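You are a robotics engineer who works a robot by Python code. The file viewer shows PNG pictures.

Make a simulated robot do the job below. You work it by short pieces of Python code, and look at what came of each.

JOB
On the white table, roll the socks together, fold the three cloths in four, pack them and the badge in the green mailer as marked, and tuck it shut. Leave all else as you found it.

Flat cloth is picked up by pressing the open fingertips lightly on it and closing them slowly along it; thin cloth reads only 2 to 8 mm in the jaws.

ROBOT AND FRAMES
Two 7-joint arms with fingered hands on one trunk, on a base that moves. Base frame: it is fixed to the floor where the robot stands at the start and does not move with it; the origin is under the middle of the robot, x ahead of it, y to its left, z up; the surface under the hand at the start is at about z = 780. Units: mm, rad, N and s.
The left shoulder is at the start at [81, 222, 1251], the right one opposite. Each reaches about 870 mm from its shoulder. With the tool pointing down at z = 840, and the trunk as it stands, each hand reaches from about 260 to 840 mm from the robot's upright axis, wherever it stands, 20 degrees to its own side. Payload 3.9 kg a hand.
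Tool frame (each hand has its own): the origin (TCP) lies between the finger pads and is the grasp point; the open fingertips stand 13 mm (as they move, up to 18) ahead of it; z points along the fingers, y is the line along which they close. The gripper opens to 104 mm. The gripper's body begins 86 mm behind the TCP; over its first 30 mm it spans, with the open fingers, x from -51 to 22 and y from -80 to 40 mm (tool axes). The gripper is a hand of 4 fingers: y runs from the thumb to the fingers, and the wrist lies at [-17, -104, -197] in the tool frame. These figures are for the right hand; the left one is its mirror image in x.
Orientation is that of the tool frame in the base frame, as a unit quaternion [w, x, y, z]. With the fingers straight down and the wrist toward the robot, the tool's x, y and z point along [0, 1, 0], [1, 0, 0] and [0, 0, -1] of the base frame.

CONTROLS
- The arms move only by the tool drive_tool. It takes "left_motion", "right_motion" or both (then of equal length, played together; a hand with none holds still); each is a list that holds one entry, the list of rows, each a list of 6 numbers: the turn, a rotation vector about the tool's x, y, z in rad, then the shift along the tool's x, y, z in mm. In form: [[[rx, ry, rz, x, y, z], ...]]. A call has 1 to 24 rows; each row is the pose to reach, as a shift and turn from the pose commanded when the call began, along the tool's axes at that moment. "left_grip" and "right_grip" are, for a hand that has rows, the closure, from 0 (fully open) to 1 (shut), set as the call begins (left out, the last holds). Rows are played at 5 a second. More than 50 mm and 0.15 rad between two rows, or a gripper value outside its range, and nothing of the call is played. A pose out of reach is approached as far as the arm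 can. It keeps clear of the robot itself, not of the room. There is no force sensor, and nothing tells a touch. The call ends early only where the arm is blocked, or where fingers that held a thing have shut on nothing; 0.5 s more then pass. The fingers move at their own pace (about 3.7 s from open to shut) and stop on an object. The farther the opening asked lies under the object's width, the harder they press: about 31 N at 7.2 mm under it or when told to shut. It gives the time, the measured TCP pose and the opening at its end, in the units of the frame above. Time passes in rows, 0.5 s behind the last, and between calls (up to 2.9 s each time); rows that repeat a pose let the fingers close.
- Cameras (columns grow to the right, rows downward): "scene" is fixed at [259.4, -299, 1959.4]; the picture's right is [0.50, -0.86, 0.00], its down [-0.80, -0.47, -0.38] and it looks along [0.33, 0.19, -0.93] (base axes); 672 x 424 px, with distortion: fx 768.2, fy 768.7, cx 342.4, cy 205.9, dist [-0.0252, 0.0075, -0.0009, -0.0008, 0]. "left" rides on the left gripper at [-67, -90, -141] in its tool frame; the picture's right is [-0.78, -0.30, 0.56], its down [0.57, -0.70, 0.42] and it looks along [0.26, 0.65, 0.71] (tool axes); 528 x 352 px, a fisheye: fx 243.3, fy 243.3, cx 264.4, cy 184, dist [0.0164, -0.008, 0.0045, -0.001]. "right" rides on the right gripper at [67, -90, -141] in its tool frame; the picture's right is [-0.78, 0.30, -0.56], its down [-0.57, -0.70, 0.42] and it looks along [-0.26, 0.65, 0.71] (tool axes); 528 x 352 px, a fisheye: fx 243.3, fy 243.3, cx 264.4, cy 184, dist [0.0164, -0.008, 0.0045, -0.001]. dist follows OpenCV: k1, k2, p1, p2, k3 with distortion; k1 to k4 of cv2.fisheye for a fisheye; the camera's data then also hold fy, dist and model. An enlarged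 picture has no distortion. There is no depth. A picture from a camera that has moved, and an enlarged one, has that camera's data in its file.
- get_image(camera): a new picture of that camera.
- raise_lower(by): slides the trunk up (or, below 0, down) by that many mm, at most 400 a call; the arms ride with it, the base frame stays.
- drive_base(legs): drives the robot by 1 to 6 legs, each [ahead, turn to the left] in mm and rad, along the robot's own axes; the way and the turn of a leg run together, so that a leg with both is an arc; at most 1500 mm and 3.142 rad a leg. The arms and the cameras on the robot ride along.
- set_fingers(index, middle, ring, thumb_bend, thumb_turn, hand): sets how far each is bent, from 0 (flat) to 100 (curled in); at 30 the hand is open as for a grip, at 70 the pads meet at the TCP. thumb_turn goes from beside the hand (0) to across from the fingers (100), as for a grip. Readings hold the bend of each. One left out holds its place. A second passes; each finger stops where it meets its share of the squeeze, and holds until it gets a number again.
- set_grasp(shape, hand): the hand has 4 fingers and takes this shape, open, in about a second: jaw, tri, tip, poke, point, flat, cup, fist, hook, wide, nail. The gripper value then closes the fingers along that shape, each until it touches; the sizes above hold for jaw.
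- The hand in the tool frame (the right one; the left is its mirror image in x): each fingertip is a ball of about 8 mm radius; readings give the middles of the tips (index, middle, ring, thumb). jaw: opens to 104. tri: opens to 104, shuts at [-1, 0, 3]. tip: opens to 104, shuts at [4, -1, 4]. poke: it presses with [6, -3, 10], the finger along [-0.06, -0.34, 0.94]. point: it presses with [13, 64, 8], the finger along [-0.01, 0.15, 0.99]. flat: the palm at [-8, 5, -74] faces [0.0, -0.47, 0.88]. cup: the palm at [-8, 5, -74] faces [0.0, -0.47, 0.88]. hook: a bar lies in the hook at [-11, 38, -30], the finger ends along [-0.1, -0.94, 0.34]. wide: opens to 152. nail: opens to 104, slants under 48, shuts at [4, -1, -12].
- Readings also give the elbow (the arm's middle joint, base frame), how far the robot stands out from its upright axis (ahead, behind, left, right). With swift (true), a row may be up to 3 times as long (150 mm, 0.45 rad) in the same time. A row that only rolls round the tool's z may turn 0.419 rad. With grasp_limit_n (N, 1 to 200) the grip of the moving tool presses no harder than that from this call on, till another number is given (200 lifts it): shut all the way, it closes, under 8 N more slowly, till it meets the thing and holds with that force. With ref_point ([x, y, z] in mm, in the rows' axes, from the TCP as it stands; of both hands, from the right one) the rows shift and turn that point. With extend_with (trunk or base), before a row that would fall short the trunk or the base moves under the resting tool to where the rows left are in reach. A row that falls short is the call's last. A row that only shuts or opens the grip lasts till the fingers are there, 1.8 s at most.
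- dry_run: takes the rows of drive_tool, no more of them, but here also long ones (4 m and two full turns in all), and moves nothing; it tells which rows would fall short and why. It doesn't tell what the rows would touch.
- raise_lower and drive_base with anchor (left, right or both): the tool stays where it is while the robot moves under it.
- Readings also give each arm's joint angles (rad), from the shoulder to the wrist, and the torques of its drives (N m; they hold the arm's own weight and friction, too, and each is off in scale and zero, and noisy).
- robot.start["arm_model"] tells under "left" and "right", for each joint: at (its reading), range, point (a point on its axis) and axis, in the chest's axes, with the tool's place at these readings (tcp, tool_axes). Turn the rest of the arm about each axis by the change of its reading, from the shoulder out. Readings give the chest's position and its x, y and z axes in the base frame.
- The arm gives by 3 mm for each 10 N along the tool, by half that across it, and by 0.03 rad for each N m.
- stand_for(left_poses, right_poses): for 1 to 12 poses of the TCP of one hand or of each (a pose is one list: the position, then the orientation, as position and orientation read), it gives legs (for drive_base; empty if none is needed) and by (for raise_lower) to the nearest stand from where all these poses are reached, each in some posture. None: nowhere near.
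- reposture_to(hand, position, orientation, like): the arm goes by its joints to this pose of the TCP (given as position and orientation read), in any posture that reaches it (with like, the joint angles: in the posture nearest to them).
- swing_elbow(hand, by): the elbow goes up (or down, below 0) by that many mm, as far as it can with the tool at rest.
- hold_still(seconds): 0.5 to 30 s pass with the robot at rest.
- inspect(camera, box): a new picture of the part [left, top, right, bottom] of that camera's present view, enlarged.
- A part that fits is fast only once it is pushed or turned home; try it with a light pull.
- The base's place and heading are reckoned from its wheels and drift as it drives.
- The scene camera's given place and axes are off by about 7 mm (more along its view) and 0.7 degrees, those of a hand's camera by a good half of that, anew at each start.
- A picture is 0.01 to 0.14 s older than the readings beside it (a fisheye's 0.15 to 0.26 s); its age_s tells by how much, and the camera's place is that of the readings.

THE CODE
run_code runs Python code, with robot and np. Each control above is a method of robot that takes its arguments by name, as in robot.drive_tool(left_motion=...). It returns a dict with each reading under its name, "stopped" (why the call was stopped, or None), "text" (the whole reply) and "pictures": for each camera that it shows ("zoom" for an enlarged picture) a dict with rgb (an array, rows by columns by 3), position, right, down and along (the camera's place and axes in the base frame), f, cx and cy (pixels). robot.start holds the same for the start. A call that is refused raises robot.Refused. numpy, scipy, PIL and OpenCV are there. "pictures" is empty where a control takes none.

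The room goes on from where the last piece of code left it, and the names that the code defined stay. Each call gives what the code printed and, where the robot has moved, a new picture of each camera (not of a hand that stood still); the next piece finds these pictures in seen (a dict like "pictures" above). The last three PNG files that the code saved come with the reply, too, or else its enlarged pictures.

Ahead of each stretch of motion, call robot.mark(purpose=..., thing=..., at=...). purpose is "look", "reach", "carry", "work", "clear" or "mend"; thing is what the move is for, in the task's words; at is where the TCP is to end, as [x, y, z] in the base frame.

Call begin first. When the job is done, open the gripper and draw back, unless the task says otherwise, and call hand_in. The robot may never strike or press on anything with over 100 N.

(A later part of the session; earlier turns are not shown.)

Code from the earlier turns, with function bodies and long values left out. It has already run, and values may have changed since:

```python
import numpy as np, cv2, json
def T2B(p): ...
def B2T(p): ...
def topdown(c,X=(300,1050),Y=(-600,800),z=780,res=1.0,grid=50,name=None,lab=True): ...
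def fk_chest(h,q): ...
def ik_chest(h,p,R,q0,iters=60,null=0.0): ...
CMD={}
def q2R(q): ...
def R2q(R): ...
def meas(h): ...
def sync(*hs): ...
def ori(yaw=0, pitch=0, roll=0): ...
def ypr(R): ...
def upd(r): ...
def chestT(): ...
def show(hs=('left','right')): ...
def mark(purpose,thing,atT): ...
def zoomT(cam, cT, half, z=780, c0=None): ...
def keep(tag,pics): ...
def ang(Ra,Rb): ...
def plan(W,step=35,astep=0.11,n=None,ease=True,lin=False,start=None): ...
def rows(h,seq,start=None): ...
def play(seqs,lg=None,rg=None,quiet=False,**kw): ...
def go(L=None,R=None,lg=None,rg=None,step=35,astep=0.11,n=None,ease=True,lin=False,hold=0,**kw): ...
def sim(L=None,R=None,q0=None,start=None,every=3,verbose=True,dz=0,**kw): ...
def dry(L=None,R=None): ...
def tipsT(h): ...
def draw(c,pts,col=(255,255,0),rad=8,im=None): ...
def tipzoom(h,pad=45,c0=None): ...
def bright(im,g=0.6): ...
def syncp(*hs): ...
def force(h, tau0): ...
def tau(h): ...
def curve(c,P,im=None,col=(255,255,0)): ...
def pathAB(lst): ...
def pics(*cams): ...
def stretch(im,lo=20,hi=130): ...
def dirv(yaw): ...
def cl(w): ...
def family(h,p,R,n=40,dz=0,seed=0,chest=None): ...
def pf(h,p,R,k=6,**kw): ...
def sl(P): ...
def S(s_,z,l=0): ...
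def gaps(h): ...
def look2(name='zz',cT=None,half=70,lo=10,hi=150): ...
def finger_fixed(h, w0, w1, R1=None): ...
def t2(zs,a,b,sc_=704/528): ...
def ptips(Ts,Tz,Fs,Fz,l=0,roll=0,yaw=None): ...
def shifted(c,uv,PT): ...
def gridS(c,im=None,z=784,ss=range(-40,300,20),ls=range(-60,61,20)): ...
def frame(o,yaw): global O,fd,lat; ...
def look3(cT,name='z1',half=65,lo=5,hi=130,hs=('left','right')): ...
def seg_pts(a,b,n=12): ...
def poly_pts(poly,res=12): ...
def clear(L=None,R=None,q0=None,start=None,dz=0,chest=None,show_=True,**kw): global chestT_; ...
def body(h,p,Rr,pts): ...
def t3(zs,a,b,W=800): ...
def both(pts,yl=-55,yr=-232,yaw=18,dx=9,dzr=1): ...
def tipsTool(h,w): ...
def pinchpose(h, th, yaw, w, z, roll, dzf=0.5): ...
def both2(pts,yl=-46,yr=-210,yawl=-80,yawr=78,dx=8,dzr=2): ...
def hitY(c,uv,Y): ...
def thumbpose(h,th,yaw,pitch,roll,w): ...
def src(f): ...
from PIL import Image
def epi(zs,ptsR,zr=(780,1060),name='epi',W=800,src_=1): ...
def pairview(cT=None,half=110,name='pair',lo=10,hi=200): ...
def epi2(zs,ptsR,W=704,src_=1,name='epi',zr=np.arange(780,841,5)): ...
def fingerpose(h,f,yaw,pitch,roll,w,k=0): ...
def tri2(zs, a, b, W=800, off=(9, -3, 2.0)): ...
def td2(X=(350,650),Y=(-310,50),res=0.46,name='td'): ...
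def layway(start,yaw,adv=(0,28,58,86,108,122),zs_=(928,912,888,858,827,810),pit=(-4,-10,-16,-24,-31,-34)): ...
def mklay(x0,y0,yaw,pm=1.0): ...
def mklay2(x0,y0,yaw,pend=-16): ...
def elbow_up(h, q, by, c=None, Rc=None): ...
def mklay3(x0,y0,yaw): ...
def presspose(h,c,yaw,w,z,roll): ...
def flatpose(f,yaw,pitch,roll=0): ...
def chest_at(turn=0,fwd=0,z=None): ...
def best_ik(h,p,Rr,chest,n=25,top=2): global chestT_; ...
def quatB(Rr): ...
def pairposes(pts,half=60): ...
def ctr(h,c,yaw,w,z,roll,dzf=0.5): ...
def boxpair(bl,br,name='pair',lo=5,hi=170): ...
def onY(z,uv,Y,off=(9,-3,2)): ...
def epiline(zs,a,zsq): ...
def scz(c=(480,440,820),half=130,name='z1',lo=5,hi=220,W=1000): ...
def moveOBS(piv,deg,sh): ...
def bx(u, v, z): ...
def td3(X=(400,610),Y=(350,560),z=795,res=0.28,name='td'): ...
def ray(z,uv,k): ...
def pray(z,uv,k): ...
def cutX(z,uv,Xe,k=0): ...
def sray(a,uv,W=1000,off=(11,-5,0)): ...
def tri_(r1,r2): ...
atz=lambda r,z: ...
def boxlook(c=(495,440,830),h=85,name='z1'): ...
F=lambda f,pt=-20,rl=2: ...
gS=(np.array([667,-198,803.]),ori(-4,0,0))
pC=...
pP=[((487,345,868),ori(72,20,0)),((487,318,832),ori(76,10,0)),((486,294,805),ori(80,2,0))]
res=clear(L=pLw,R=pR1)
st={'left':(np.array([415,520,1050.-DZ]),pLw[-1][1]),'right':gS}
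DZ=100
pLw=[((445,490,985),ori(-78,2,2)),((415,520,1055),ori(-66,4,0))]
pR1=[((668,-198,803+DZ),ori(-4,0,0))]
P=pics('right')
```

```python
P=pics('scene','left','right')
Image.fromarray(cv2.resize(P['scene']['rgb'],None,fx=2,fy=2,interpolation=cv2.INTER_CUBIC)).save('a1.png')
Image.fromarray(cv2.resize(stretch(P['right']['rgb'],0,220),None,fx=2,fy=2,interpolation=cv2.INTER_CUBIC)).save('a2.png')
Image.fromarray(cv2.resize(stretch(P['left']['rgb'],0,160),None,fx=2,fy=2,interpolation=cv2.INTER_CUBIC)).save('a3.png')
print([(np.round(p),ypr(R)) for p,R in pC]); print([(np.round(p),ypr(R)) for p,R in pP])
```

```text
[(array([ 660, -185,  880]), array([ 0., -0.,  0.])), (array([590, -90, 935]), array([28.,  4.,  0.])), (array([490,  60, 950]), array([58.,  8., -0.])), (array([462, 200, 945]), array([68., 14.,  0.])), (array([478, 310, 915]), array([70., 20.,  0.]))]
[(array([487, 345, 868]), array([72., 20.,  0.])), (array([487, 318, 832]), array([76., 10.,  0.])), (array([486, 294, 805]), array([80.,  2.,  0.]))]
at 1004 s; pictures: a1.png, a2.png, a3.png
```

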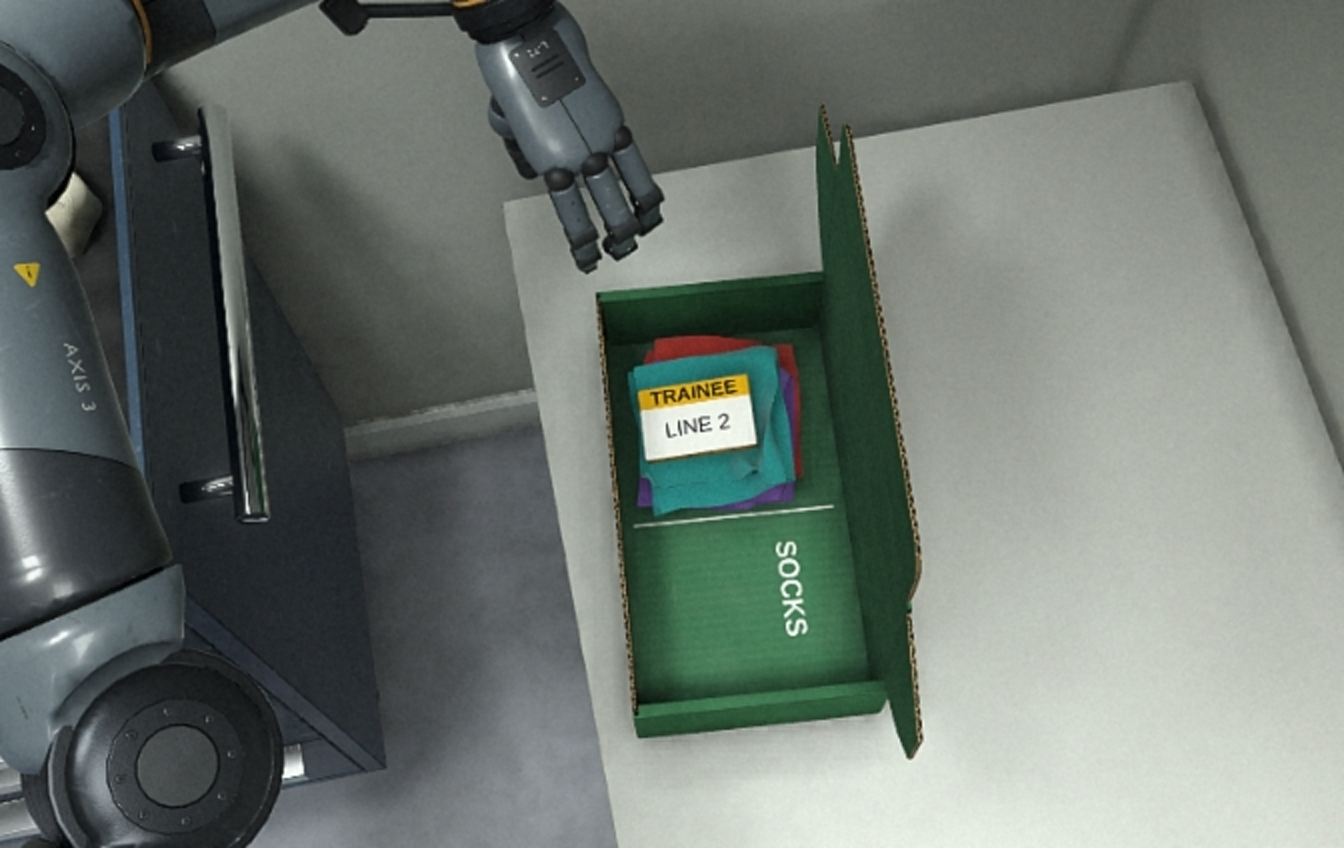

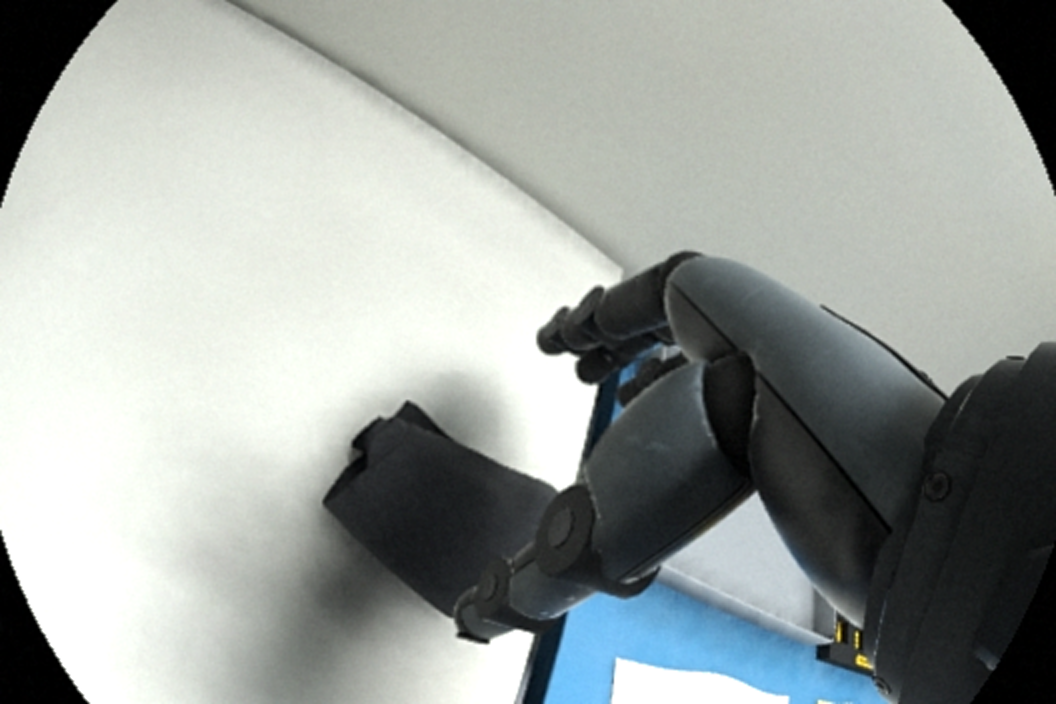

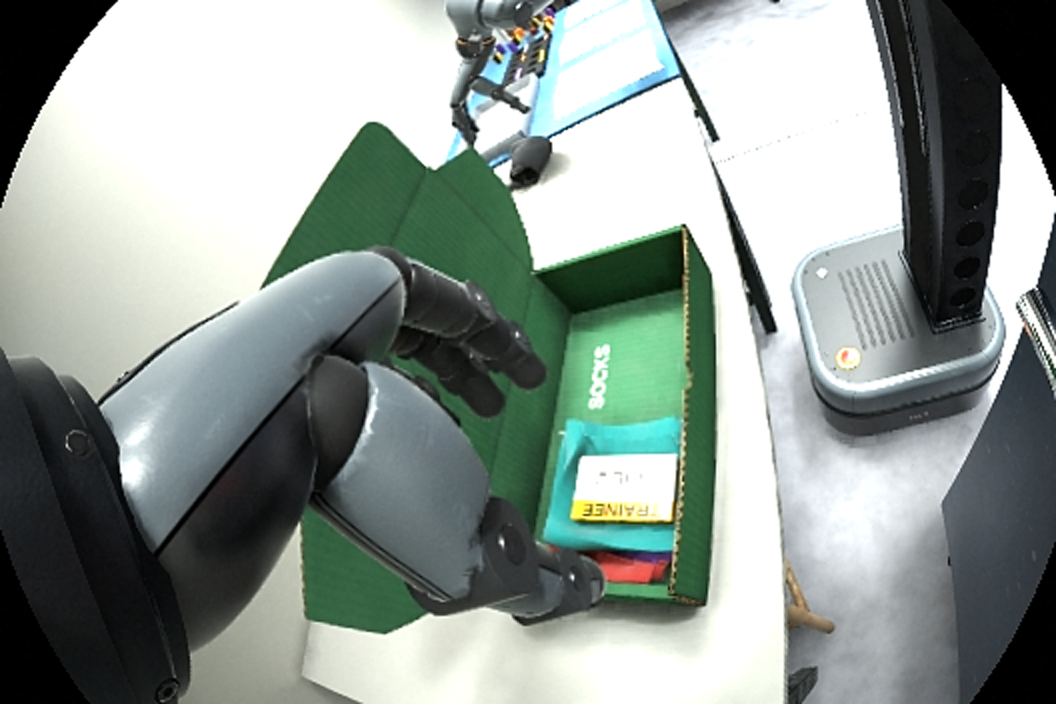

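```python
clear(L=[CMD['left']],dz=-100,start={'left':(CMD['left'][0]+[0,0,-100],CMD['left'][1])}) if False else None
mark('reach','socks',(669,-198,802))
upd(robot.raise_lower(by=-100)); sync(); show()
P=pics('left','right')
z=zoomT('left',(669,-200,800),110,z=800,c0=P['left'])
Image.fromarray(cv2.resize(stretch(z['rgb'],0,200),(900,int(900*z['rgb'].shape[0]/z['rgb'].shape[1])),interpolation=cv2.INTER_CUBIC)).save('a1.png')
Image.fromarray(cv2.resize(stretch(P['right']['rgb'],0,160),None,fx=2,fy=2,interpolation=cv2.INTER_CUBIC)).save('a2.png')
```

```text
left p [414.4 520.3 954.7] ypr [-66.2   4.1   0.2] w 70.0 dcmd [0. 0. 0.] elb [ 133.1  425.6 1262.1] q [1.13, 2.13, -1.92, 1.35, -0.26, 1.4, 0.97]
right p [ 669.  -197.4  802.9] ypr [-3.9  0.   0.1] w 96.6 dcmd [0. 0. 0.] elb [ 309.3 -444.1  967. ] q [0.53, 0.69, -0.86, 1.85, 0.29, -1.3, 1.09]
chest [  81.   -63.6 1155.3] head -1.4 t 1006.3 stopped None
at 1007 s; pictures: scene, right, left, a1.png, a2.png
```

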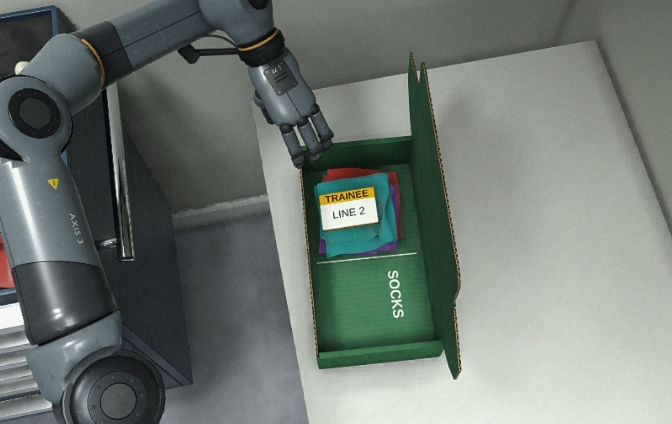

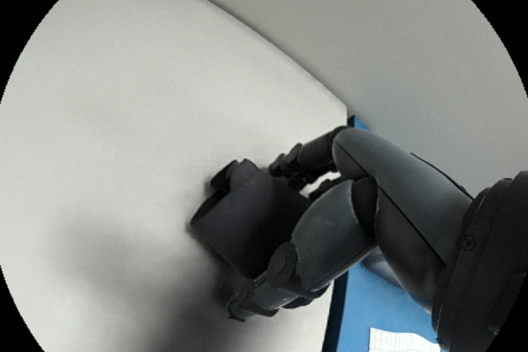

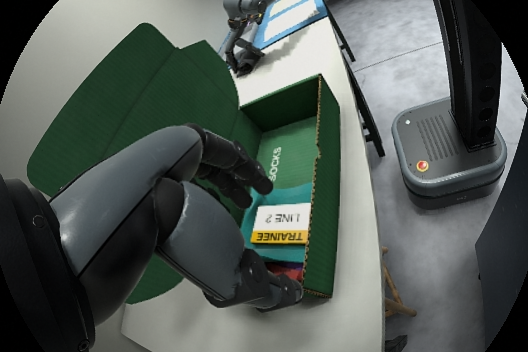

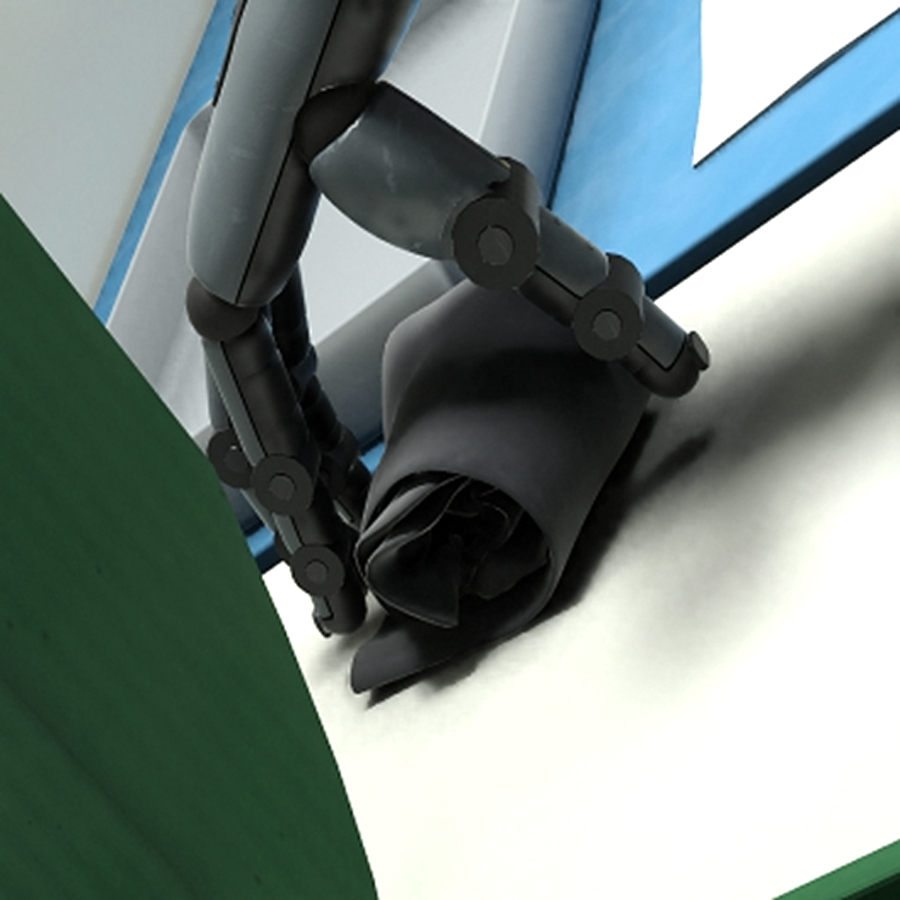

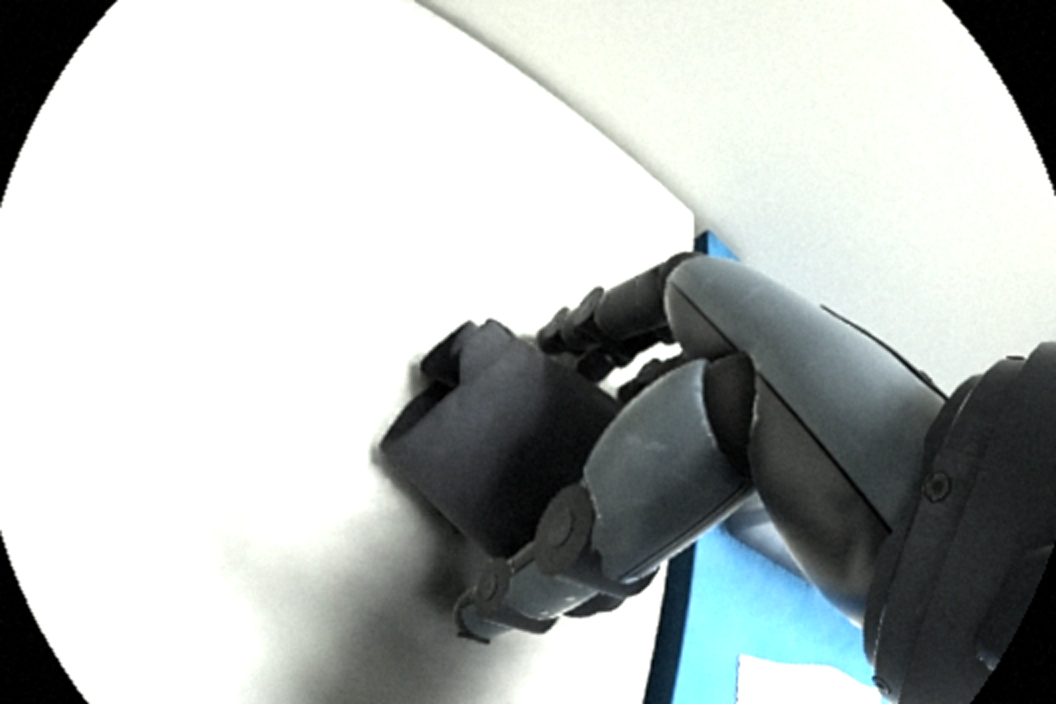

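```python
def rollview(c=(669,-200,800),half=110,name='a1',cam='left',hi=200):
    P=pics(cam)
    z=zoomT(cam,c,half,z=c[2],c0=P[cam])
    Image.fromarray(cv2.resize(stretch(z['rgb'],0,hi),(900,int(900*z['rgb'].shape[0]/z['rgb'].shape[1])),interpolation=cv2.INTER_CUBIC)).save(name+'.png'); return z
go(R=[(np.array([668,-198,801.]),ori(-4,0,0))],n=1,hold=7,rg=cl(48),grasp_limit_n=10)
print(tipsT('right'))
rollview();
```

```text
right p [ 667.8 -197.9  800.1] ypr [-3.9  0.   0.1] w 38.6 dcmd [-0.2  0.1 -0.9] elb [ 307.9 -444.4  966. ] q [0.53, 0.69, -0.86, 1.85, 0.28, -1.3, 1.1]
chest [  81.3  -63.4 1155.3] head -1.4 t 1011.1 stopped None
[[ 698.1 -190.5  796.3]
 [ 698.3 -211.5  796.8]
 [ 692.1 -230.6  799.3]
 [ 648.8 -195.5  797.3]]
at 1011 s; pictures: scene, right, a1.png
```

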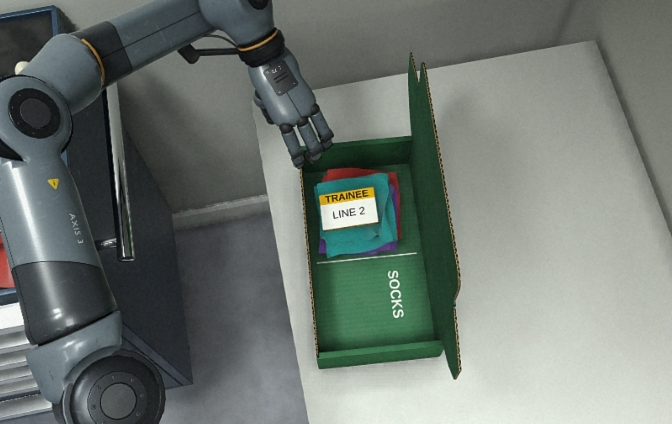

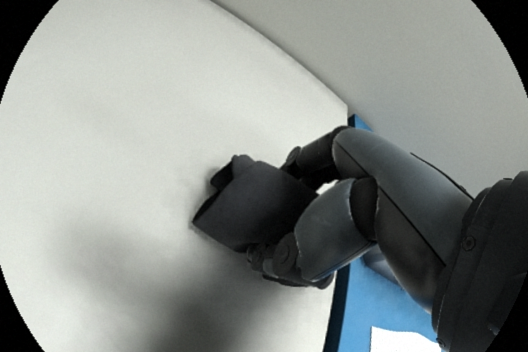

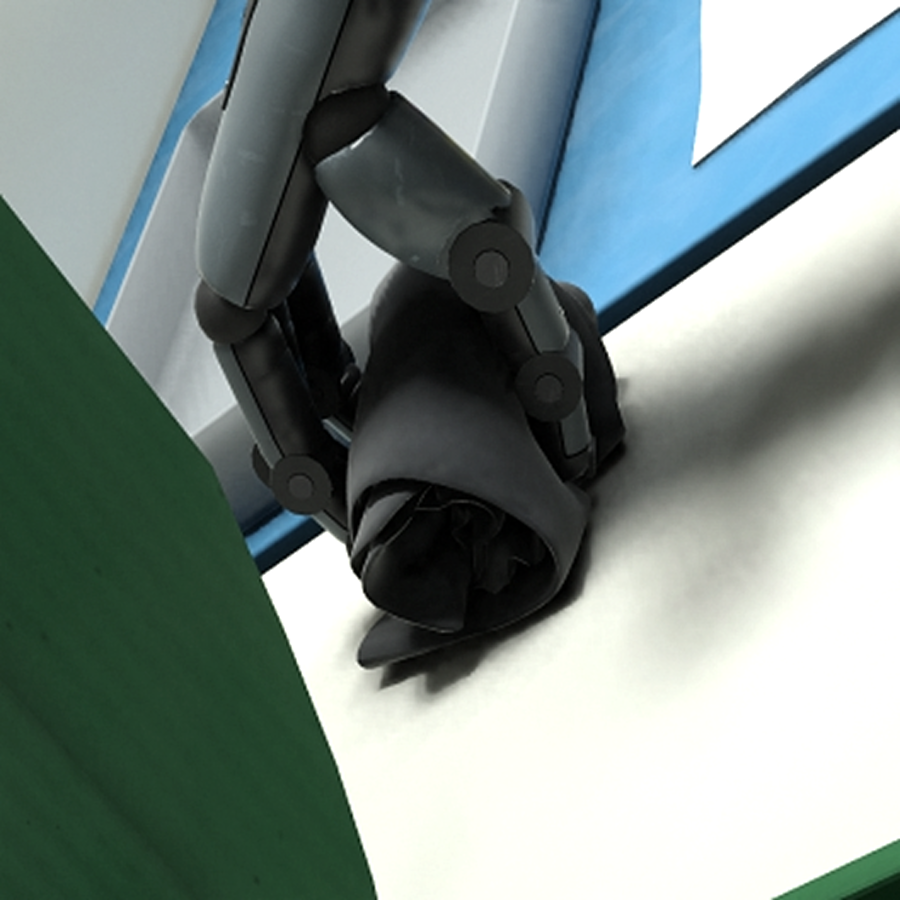

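```python
r_=clear(R=pC); dry(R=pC)
r2=clear(R=pP,q0={'right':r_['right']},start={'right':pC[-1]})
dry(R=pC+pP)
```

```text
right n 21 ikerr 0.0 margin 0.19 (4, 10) {'lid': (20, 'fing', 13), 'walls': (60, 'thumb', 17), 'cab': (264, 'cam', 20)} q [1.0, -0.12, -1.24, 1.49, 0.43, -0.84, 0.57] elb [ 383.2 -190.8 1000. ]
arms (143, 'fing', 'fing', 20)
every row is in reach
right fingertips at the last pose, as now bent (base frame): [[572.0, -133.0, 920.0], [581.0, -151.0, 922.0], [583.0, -172.0, 922.0], [530.0, -158.0, 905.0]]
right n 6 ikerr 0.0 margin 0.16 (2, 2) {'lid': (18, 'wrist', 5), 'walls': (24, 'thumb', 5), 'cab': (246, 'cam', 1)} q [1.16, -0.22, -1.35, 1.15, 0.93, -0.82, 0.2] elb [ 387.5 -155.2 1033. ]
arms (129, 'fing', 'fing', 1)
every row is in reach
right fingertips at the last pose, as now bent (base frame): [[562.0, -145.0, 801.0], [574.0, -161.0, 802.0], [580.0, -182.0, 804.0], [523.0, -178.0, 801.0]]
at 1011 s; pictures: scene
```

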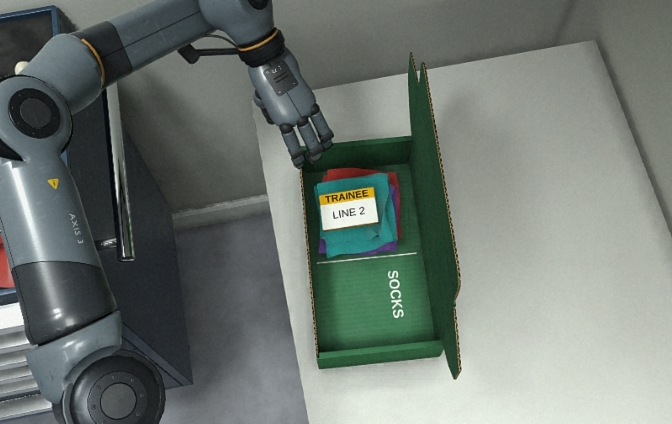

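```python
mark('carry','socks',(486,294,805))
go(R=pC[:3],step=30)
rollview((490,60,930),100);
```

```text
right p [489.6  60.  949.3] ypr [58.1  7.6  0.3] w 36.4 dcmd [-0.4 -0.  -0.7] elb [ 376.4 -374.   988. ] q [0.8, 0.48, -1.02, 2.26, 0.61, -1.32, 0.6]
chest [  81.4  -63.3 1155.6] head -1.4 t 1014.6 stopped None
at 1015 s; pictures: scene, right, a1.png
```

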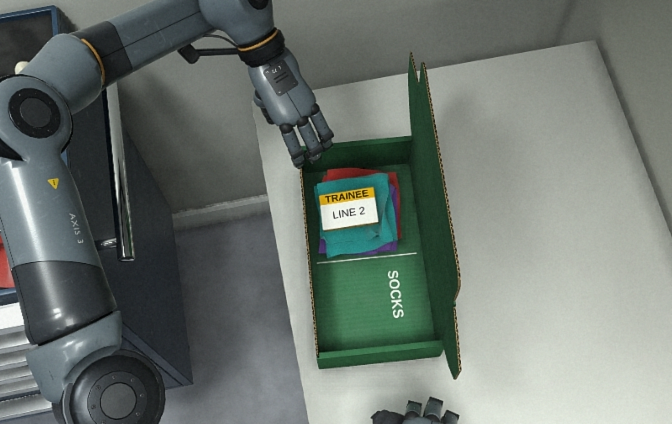

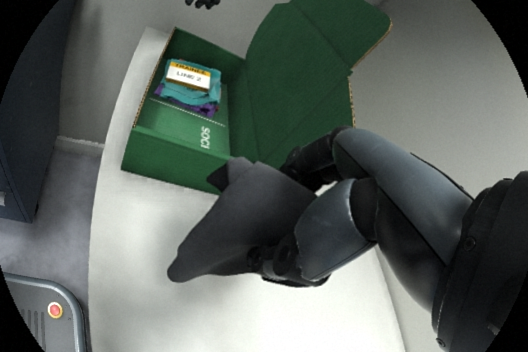

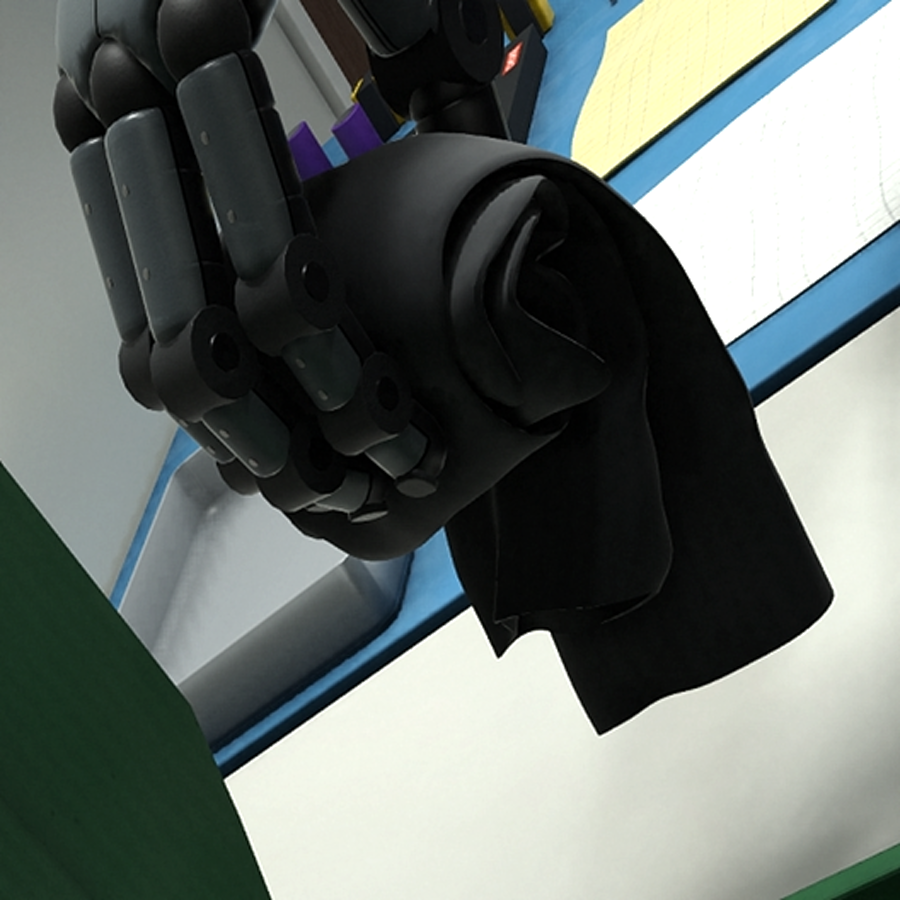

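```python
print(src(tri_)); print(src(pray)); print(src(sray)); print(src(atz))
z=rollview((490,60,930),100)
P=pics('right')
zr=robot.inspect(camera='right',box=[140,130,340,330])['pictures']['zoom']
Image.fromarray(cv2.resize(stretch(zr['rgb'],0,150),(900,900),interpolation=cv2.INTER_CUBIC)).save('a2.png')
print(z['rgb'].shape, zr['rgb'].shape)
```

```text
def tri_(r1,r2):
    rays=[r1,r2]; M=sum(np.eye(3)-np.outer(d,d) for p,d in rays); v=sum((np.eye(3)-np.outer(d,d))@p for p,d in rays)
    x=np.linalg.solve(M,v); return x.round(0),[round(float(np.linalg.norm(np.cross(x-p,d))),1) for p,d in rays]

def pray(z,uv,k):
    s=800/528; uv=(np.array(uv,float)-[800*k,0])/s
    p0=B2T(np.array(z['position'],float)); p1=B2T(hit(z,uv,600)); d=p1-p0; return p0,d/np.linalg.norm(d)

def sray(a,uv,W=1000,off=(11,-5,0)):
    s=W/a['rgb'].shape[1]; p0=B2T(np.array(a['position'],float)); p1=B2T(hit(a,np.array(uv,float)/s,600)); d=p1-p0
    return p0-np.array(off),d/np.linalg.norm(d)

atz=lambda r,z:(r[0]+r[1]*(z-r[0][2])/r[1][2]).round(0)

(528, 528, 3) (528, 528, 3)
at 1015 s; pictures: a1.png, a2.png
```

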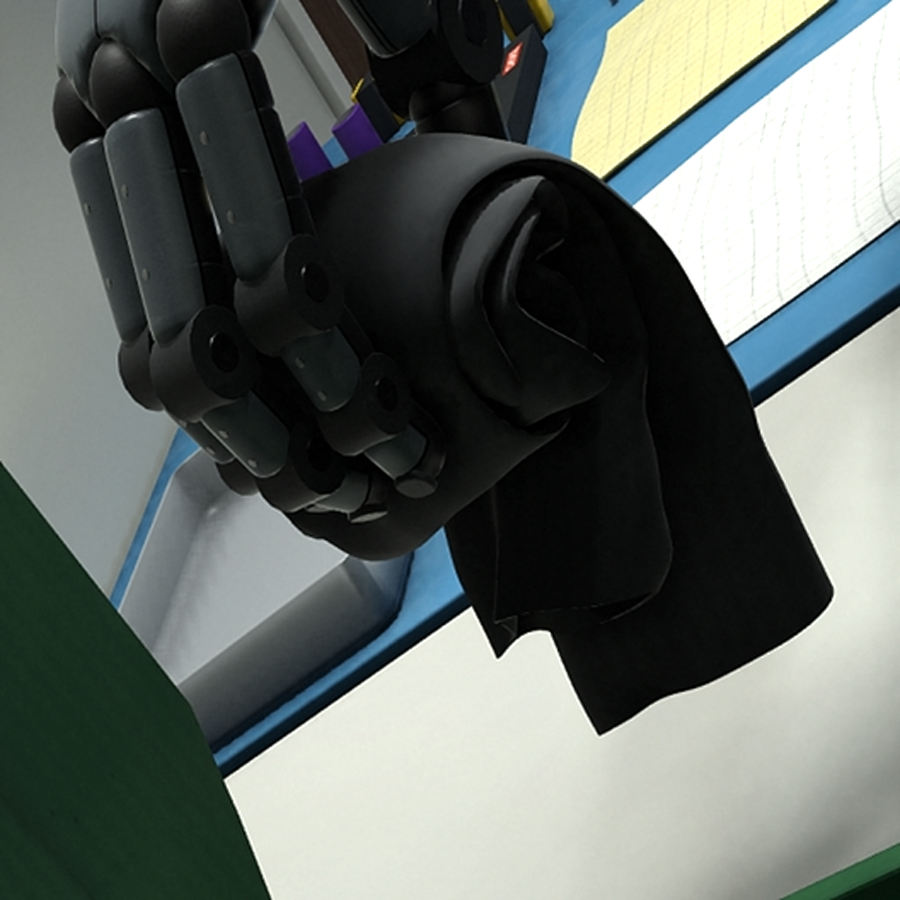

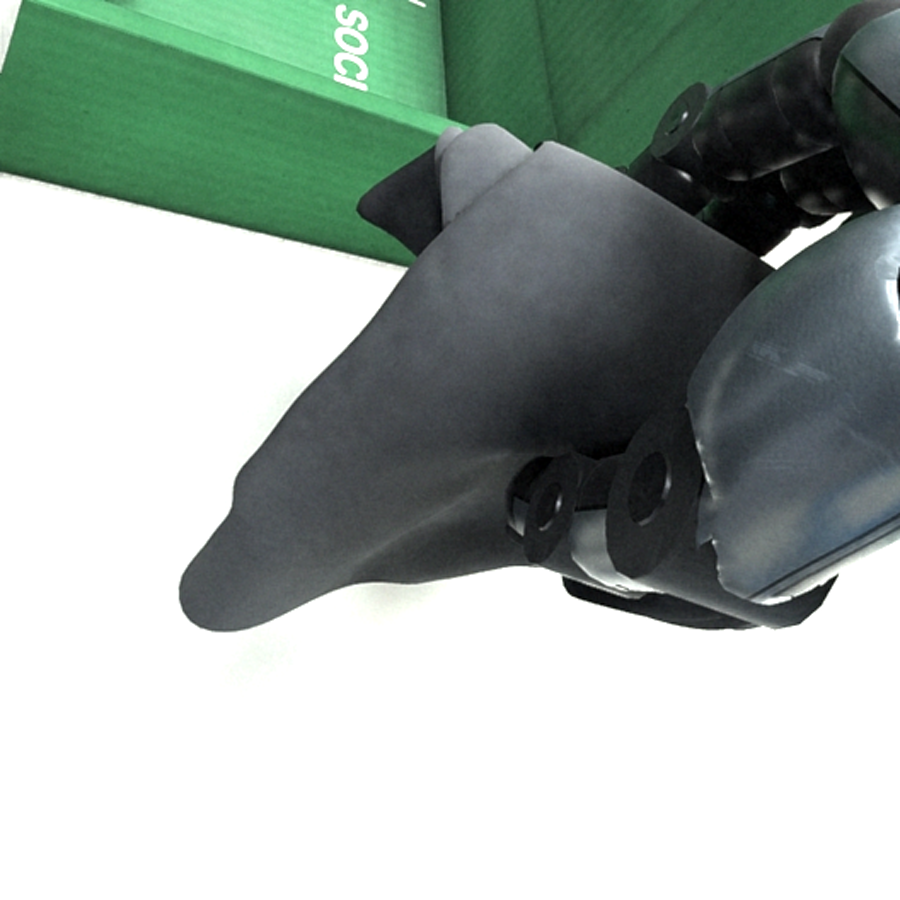

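```python
def zr_(a,uv,W=900,off=(0,0,0)): return sray(a,uv,W,off)
offL=(-9,3,0)  # left frame -> right frame
print(tri_(zr_(z,(828,600),off=offL),zr_(zr,(185,610))))
print(tri_(zr_(z,(607,368),off=offL),zr_(zr,(358,208))))
print(tri_(zr_(z,(540,178),off=offL),zr_(zr,(490,128))))
r=zr_(z,(600,735),off=offL)
for zz in (900,890,880,870,860): print(atz(r,zz))
print(tipsT('right'))
```

```text
(array([444.,  48., 847.]), [1.4, 1.4])
(array([449., 102., 941.]), [1.3, 1.3])
(array([449.,  92., 979.]), [6.8, 6.8])
[473. 163. 900.]
[481. 140. 890.]
[489. 118. 880.]
[497.  96. 870.]
[505.  73. 860.]
[[497.4  90.4 949.5]
 [516.5  80.9 949.4]
 [530.1  64.4 952. ]
 [477.9  41.4 943.1]]
at 1015 s; pictures: none, as the robot has not moved
```

```python
A=lambda *a: np.array(a,float)
pC2=[(A(468,170,985),ori(65,12,0)),(A(472,290,975),ori(68,18,0)),(A(486,378,925),ori(68,24,0))]
pP=[(A(487,378,892),ori(69,24,0)),(A(487,347,862),ori(72,19,0)),(A(487,316,832),ori(76,10,0)),(A(486,292,805),ori(80,1,0))]
r_=clear(R=pC2); dry(R=pC2)
r2=clear(R=pP,q0={'right':r_['right']},start={'right':pC2[-1]})
dry(R=pC2+pP)
```

```text
right n 11 ikerr 0.0 margin 0.07 (2, 10) {'lid': (21, 'fing', 1), 'walls': (79, 'fing', 10), 'cab': (233, 'cam', 10)} q [1.1, -0.33, -1.24, 1.17, 0.36, -0.69, 0.66] elb [ 365.3 -131.1 1023.9]
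arms (88, 'fing', 'fing', 10)
every row is in reach
right fingertips at the last pose, as now bent (base frame): [[628.0, -95.0, 932.0], [637.0, -113.0, 933.0], [636.0, -135.0, 933.0], [586.0, -119.0, 912.0]]
right n 7 ikerr 0.0 margin 0.06 (2, 0) {'lid': (17, 'wrist', 6), 'walls': (23, 'thumb', 6), 'cab': (229, 'cam', 0)} q [1.21, -0.21, -1.39, 1.15, 0.98, -0.81, 0.23] elb [ 392.7 -154.4 1042.9]
arms (93, 'fing', 'fing', 0)
every row is in reach
right fingertips at the last pose, as now bent (base frame): [[560.0, -147.0, 800.0], [572.0, -163.0, 800.0], [577.0, -184.0, 803.0], [521.0, -181.0, 800.0]]
at 1015 s; pictures: scene
```

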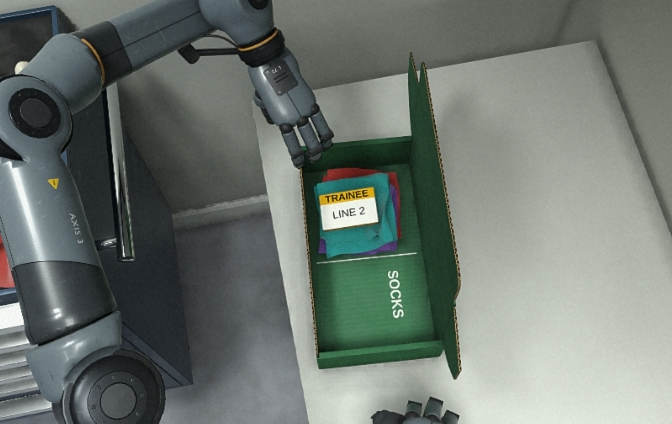

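```python
go(R=pC2,step=30)
P=pics('left','right')
z=zoomT('left',(480,350,860),110,z=860,c0=P['left'])
Image.fromarray(cv2.resize(stretch(z['rgb'],0,110),(900,900),interpolation=cv2.INTER_CUBIC)).save('a1.png')
zr=robot.inspect(camera='right',box=[100,100,340,340])['pictures']['zoom']
Image.fromarray(cv2.resize(stretch(zr['rgb'],0,170),(900,900),interpolation=cv2.INTER_CUBIC)).save('a2.png')
```

```text
right p [484.3 378.2 924.1] ypr [68.4 23.9  0.1] w 36.3 dcmd [-1.7  0.2 -0.9] elb [ 406.  -138.7 1092.7] q [1.43, -0.21, -1.5, 1.2, 0.45, -0.54, 1.1]
chest [  81.   -63.1 1154.5] head -1.4 t 1018.3 stopped None
at 1019 s; pictures: scene, right, a1.png, a2.png
```

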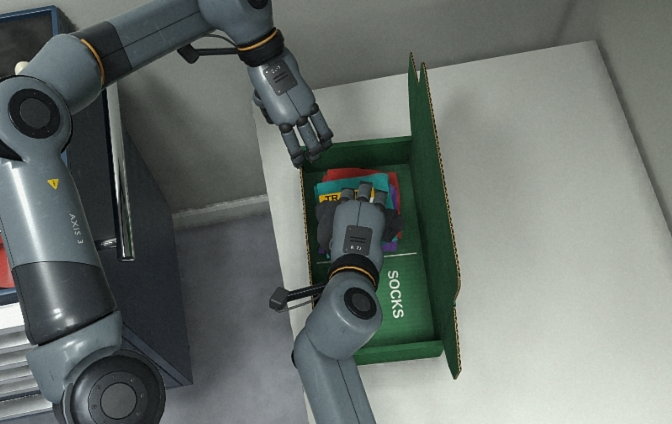

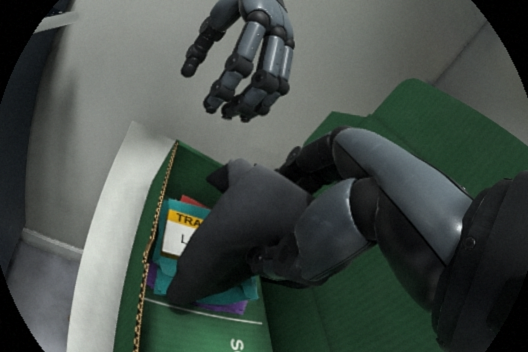

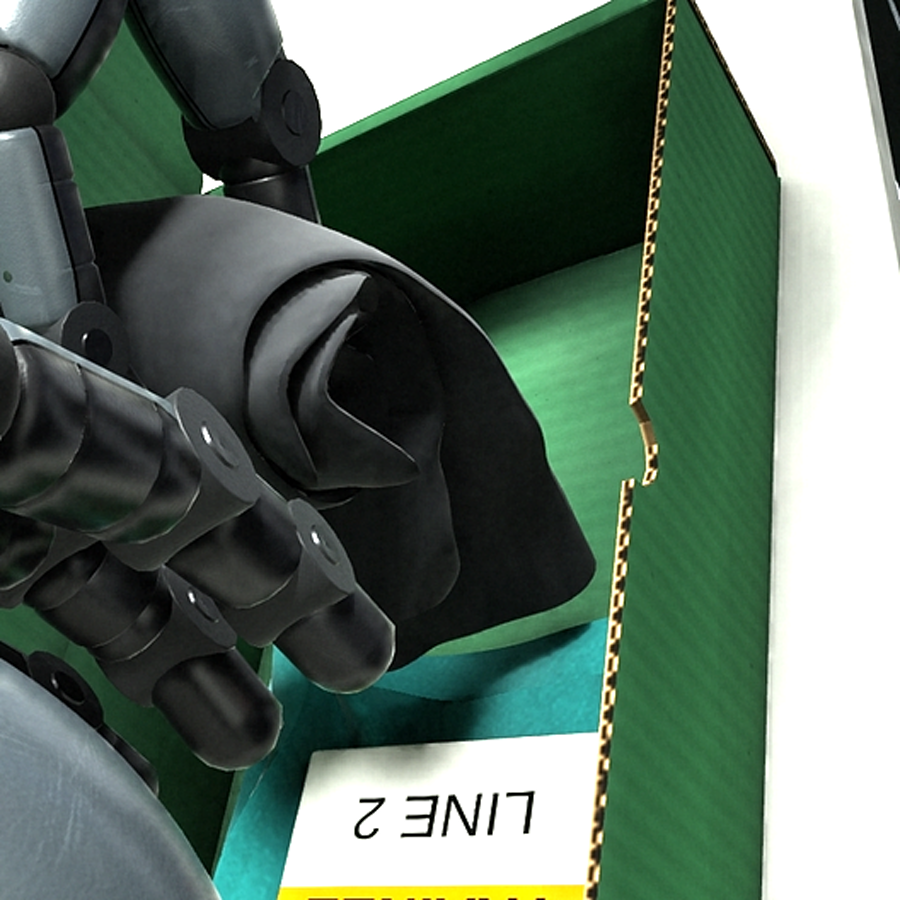

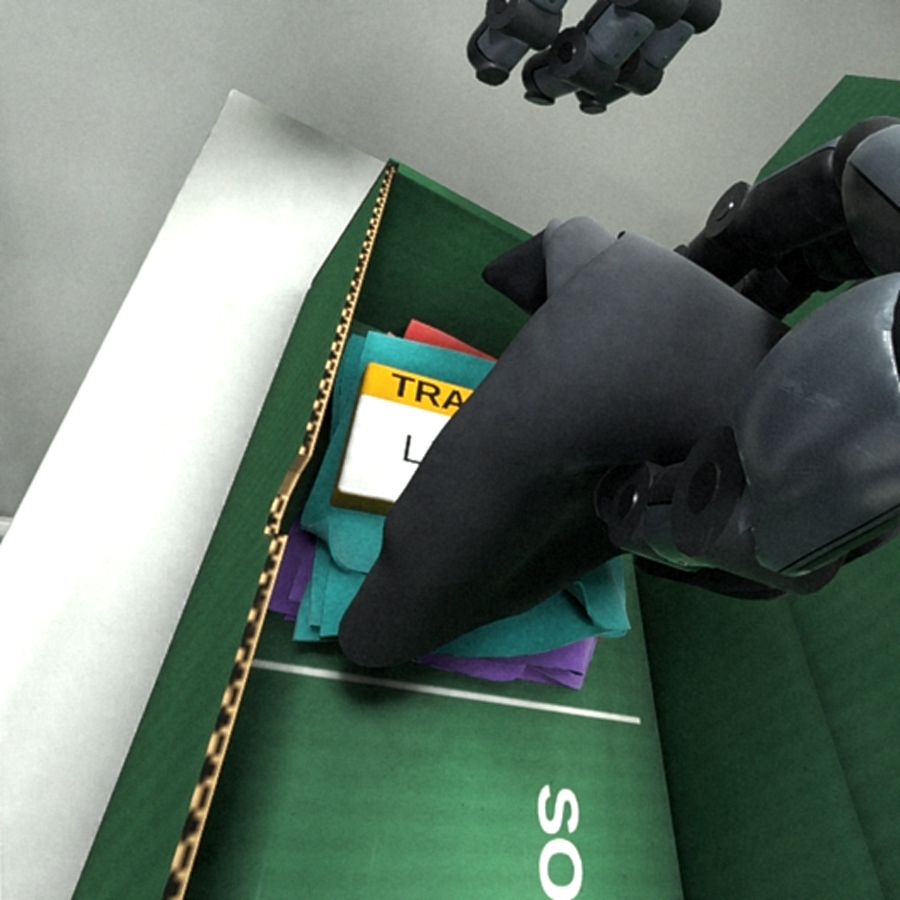

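```python
print(tri_(zr_(z,(590,580),off=offL),zr_(zr,(345,645))))
print(tri_(zr_(z,(415,468),off=offL),zr_(zr,(484,273))))
for uv in [(255,662),(638,720),(297,640),(582,688)]: print(atz(zr_(zr,uv),787))
r=zr_(z,(400,668),off=offL)
for zz in (850,840,830,820,810): print(atz(r,zz))
print(tipsT('right'))
```

```text
(array([456., 371., 811.]), [0.7, 0.7])
(array([439., 416., 921.]), [0.7, 0.7])
[440. 376. 787.]
[589. 359. 787.]
[451. 383. 787.]
[563. 371. 787.]
[490. 410. 850.]
[497. 403. 840.]
[504. 396. 830.]
[511. 389. 820.]
[518. 381. 810.]
[[486.1 408.3 932.7]
 [505.5 402.2 932.8]
 [522.7 388.1 933.8]
 [477.1 360.2 912. ]]
at 1019 s; pictures: none, as the robot has not moved
```

```python
pP=[(A(488,354,899),ori(70,23,0)),(A(489,326,868),ori(73,18,0)),(A(488,304,838),ori(76,10,0))]
r2=clear(R=pP+[(A(487,290,806),ori(80,1,0))])
go(R=pP,step=16)
P=pics('left','right')
z=zoomT('left',(480,310,820),100,z=820,c0=P['left'])
Image.fromarray(cv2.resize(stretch(z['rgb'],0,110),(900,900),interpolation=cv2.INTER_CUBIC)).save('a1.png')
zr=robot.inspect(camera='right',box=[100,100,340,340])['pictures']['zoom']
Image.fromarray(cv2.resize(stretch(zr['rgb'],0,170),(900,900),interpolation=cv2.INTER_CUBIC)).save('a2.png')
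```

```text
right n 7 ikerr 0.1 margin 0.22 (2, 6) {'lid': (16, 'wrist', 6), 'walls': (21, 'thumb', 6), 'cab': (237, 'cam', 0)} q [1.72, -0.18, -1.83, 1.2, 1.43, -0.39, 0.51] elb [ 411.5 -127.2 1156.3]
arms (101, 'fing', 'fing', 0)
right p [486.2 303.6 836.3] ypr [76.2 10.1  0.3] w 36.3 dcmd [-1.8 -0.4 -1.7] elb [ 427.  -159.8 1136.9] q [1.59, -0.08, -1.77, 1.31, 0.88, -0.37, 0.93]
chest [  81.2  -63.2 1157. ] head -1.4 t 1021.0 stopped None
at 1021 s; pictures: scene, right, a1.png, a2.png
```

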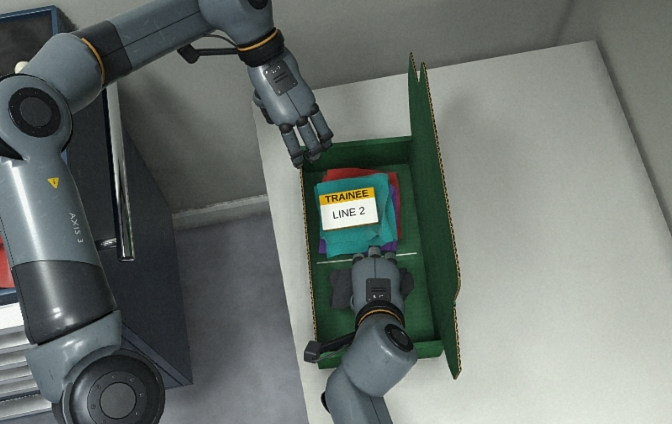

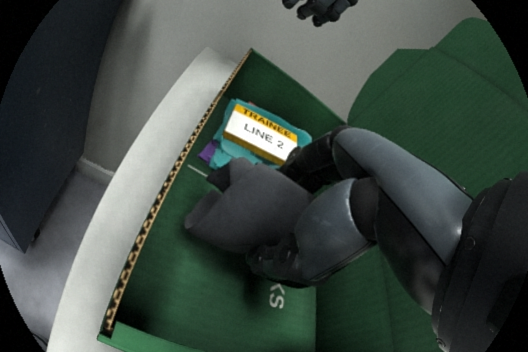

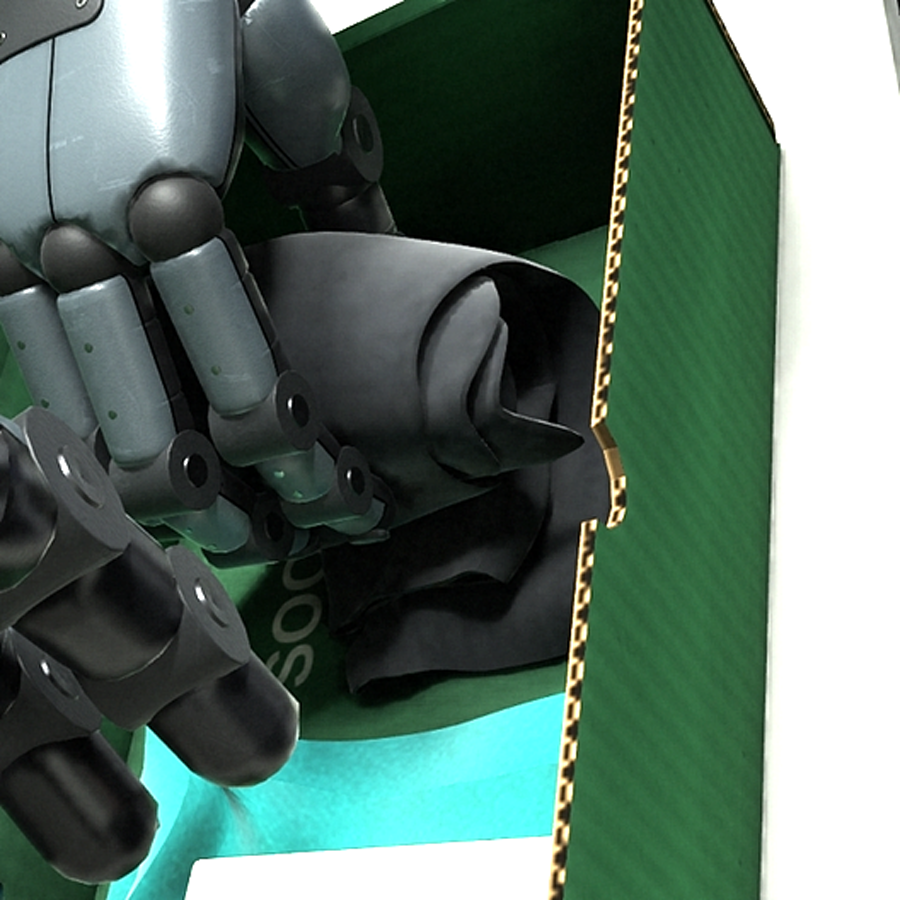

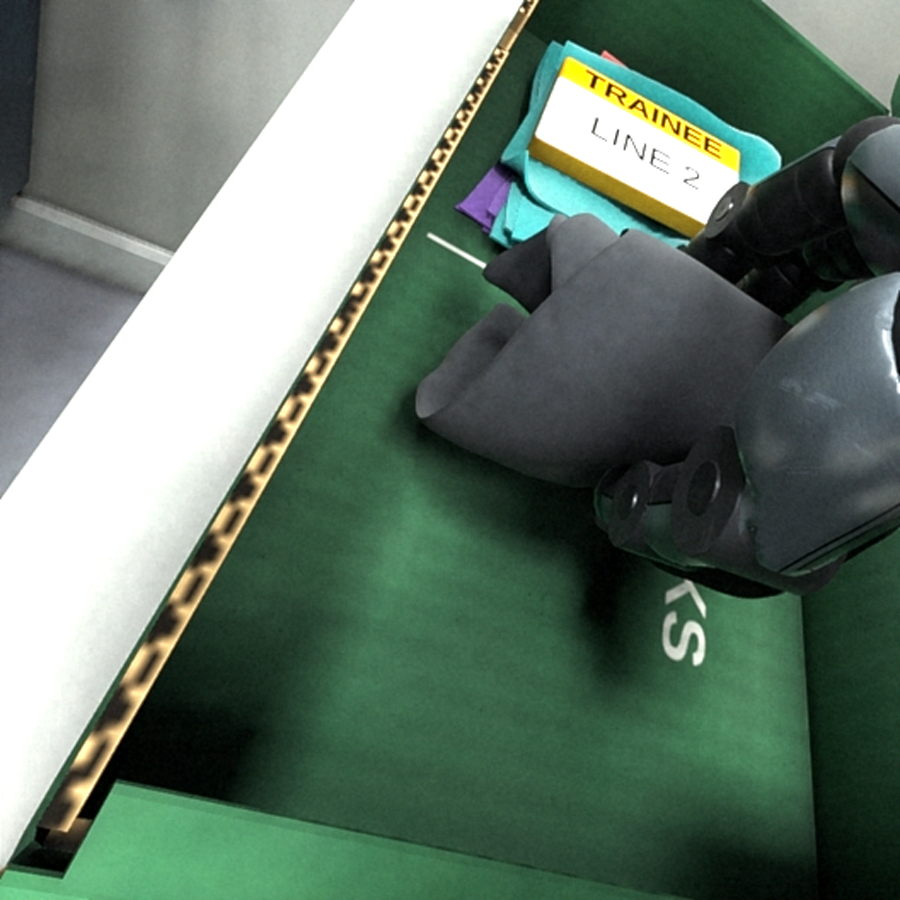

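```python
pE=[(A(487,293,818),ori(78,4,0)),(A(487,291,804),ori(80,0,0))]
clear(R=pE)
go(R=pE,step=12)
P=pics('left','right')
z=zoomT('left',(480,300,820),100,z=820,c0=P['left'])
Image.fromarray(cv2.resize(stretch(z['rgb'],0,110),(900,900),interpolation=cv2.INTER_CUBIC)).save('a1.png')
zr=robot.inspect(camera='right',box=[100,100,340,340])['pictures']['zoom']
Image.fromarray(cv2.resize(stretch(zr['rgb'],0,170),(900,900),interpolation=cv2.INTER_CUBIC)).save('a2.png')
print(tipsT('right'))
```

```text
right n 2 ikerr 0.1 margin 0.18 (2, 1) {'lid': (16, 'wrist', 1), 'walls': (23, 'thumb', 1), 'cab': (274, 'cam', 0)} q [1.77, -0.22, -1.88, 1.16, 1.56, -0.35, 0.47] elb [ 403.9 -114.5 1168. ]
arms (183, 'fing', 'fing', 0)
right p [485.3 291.2 803.9] ypr [80.1 -0.2  0.3] w 36.4 dcmd [-1.7  0.2 -0.1] elb [ 412.2 -134.7 1129.1] q [1.59, -0.18, -1.72, 1.16, 1.37, -0.52, 0.41]
chest [  81.1  -63.3 1155.2] head -1.4 t 1022.6 stopped None
[[481.1 322.1 800.1]
 [501.9 321.3 799.4]
 [521.1 310.6 803.2]
 [481.3 269.  800.8]]
at 1023 s; pictures: scene, right, a1.png, a2.png
```

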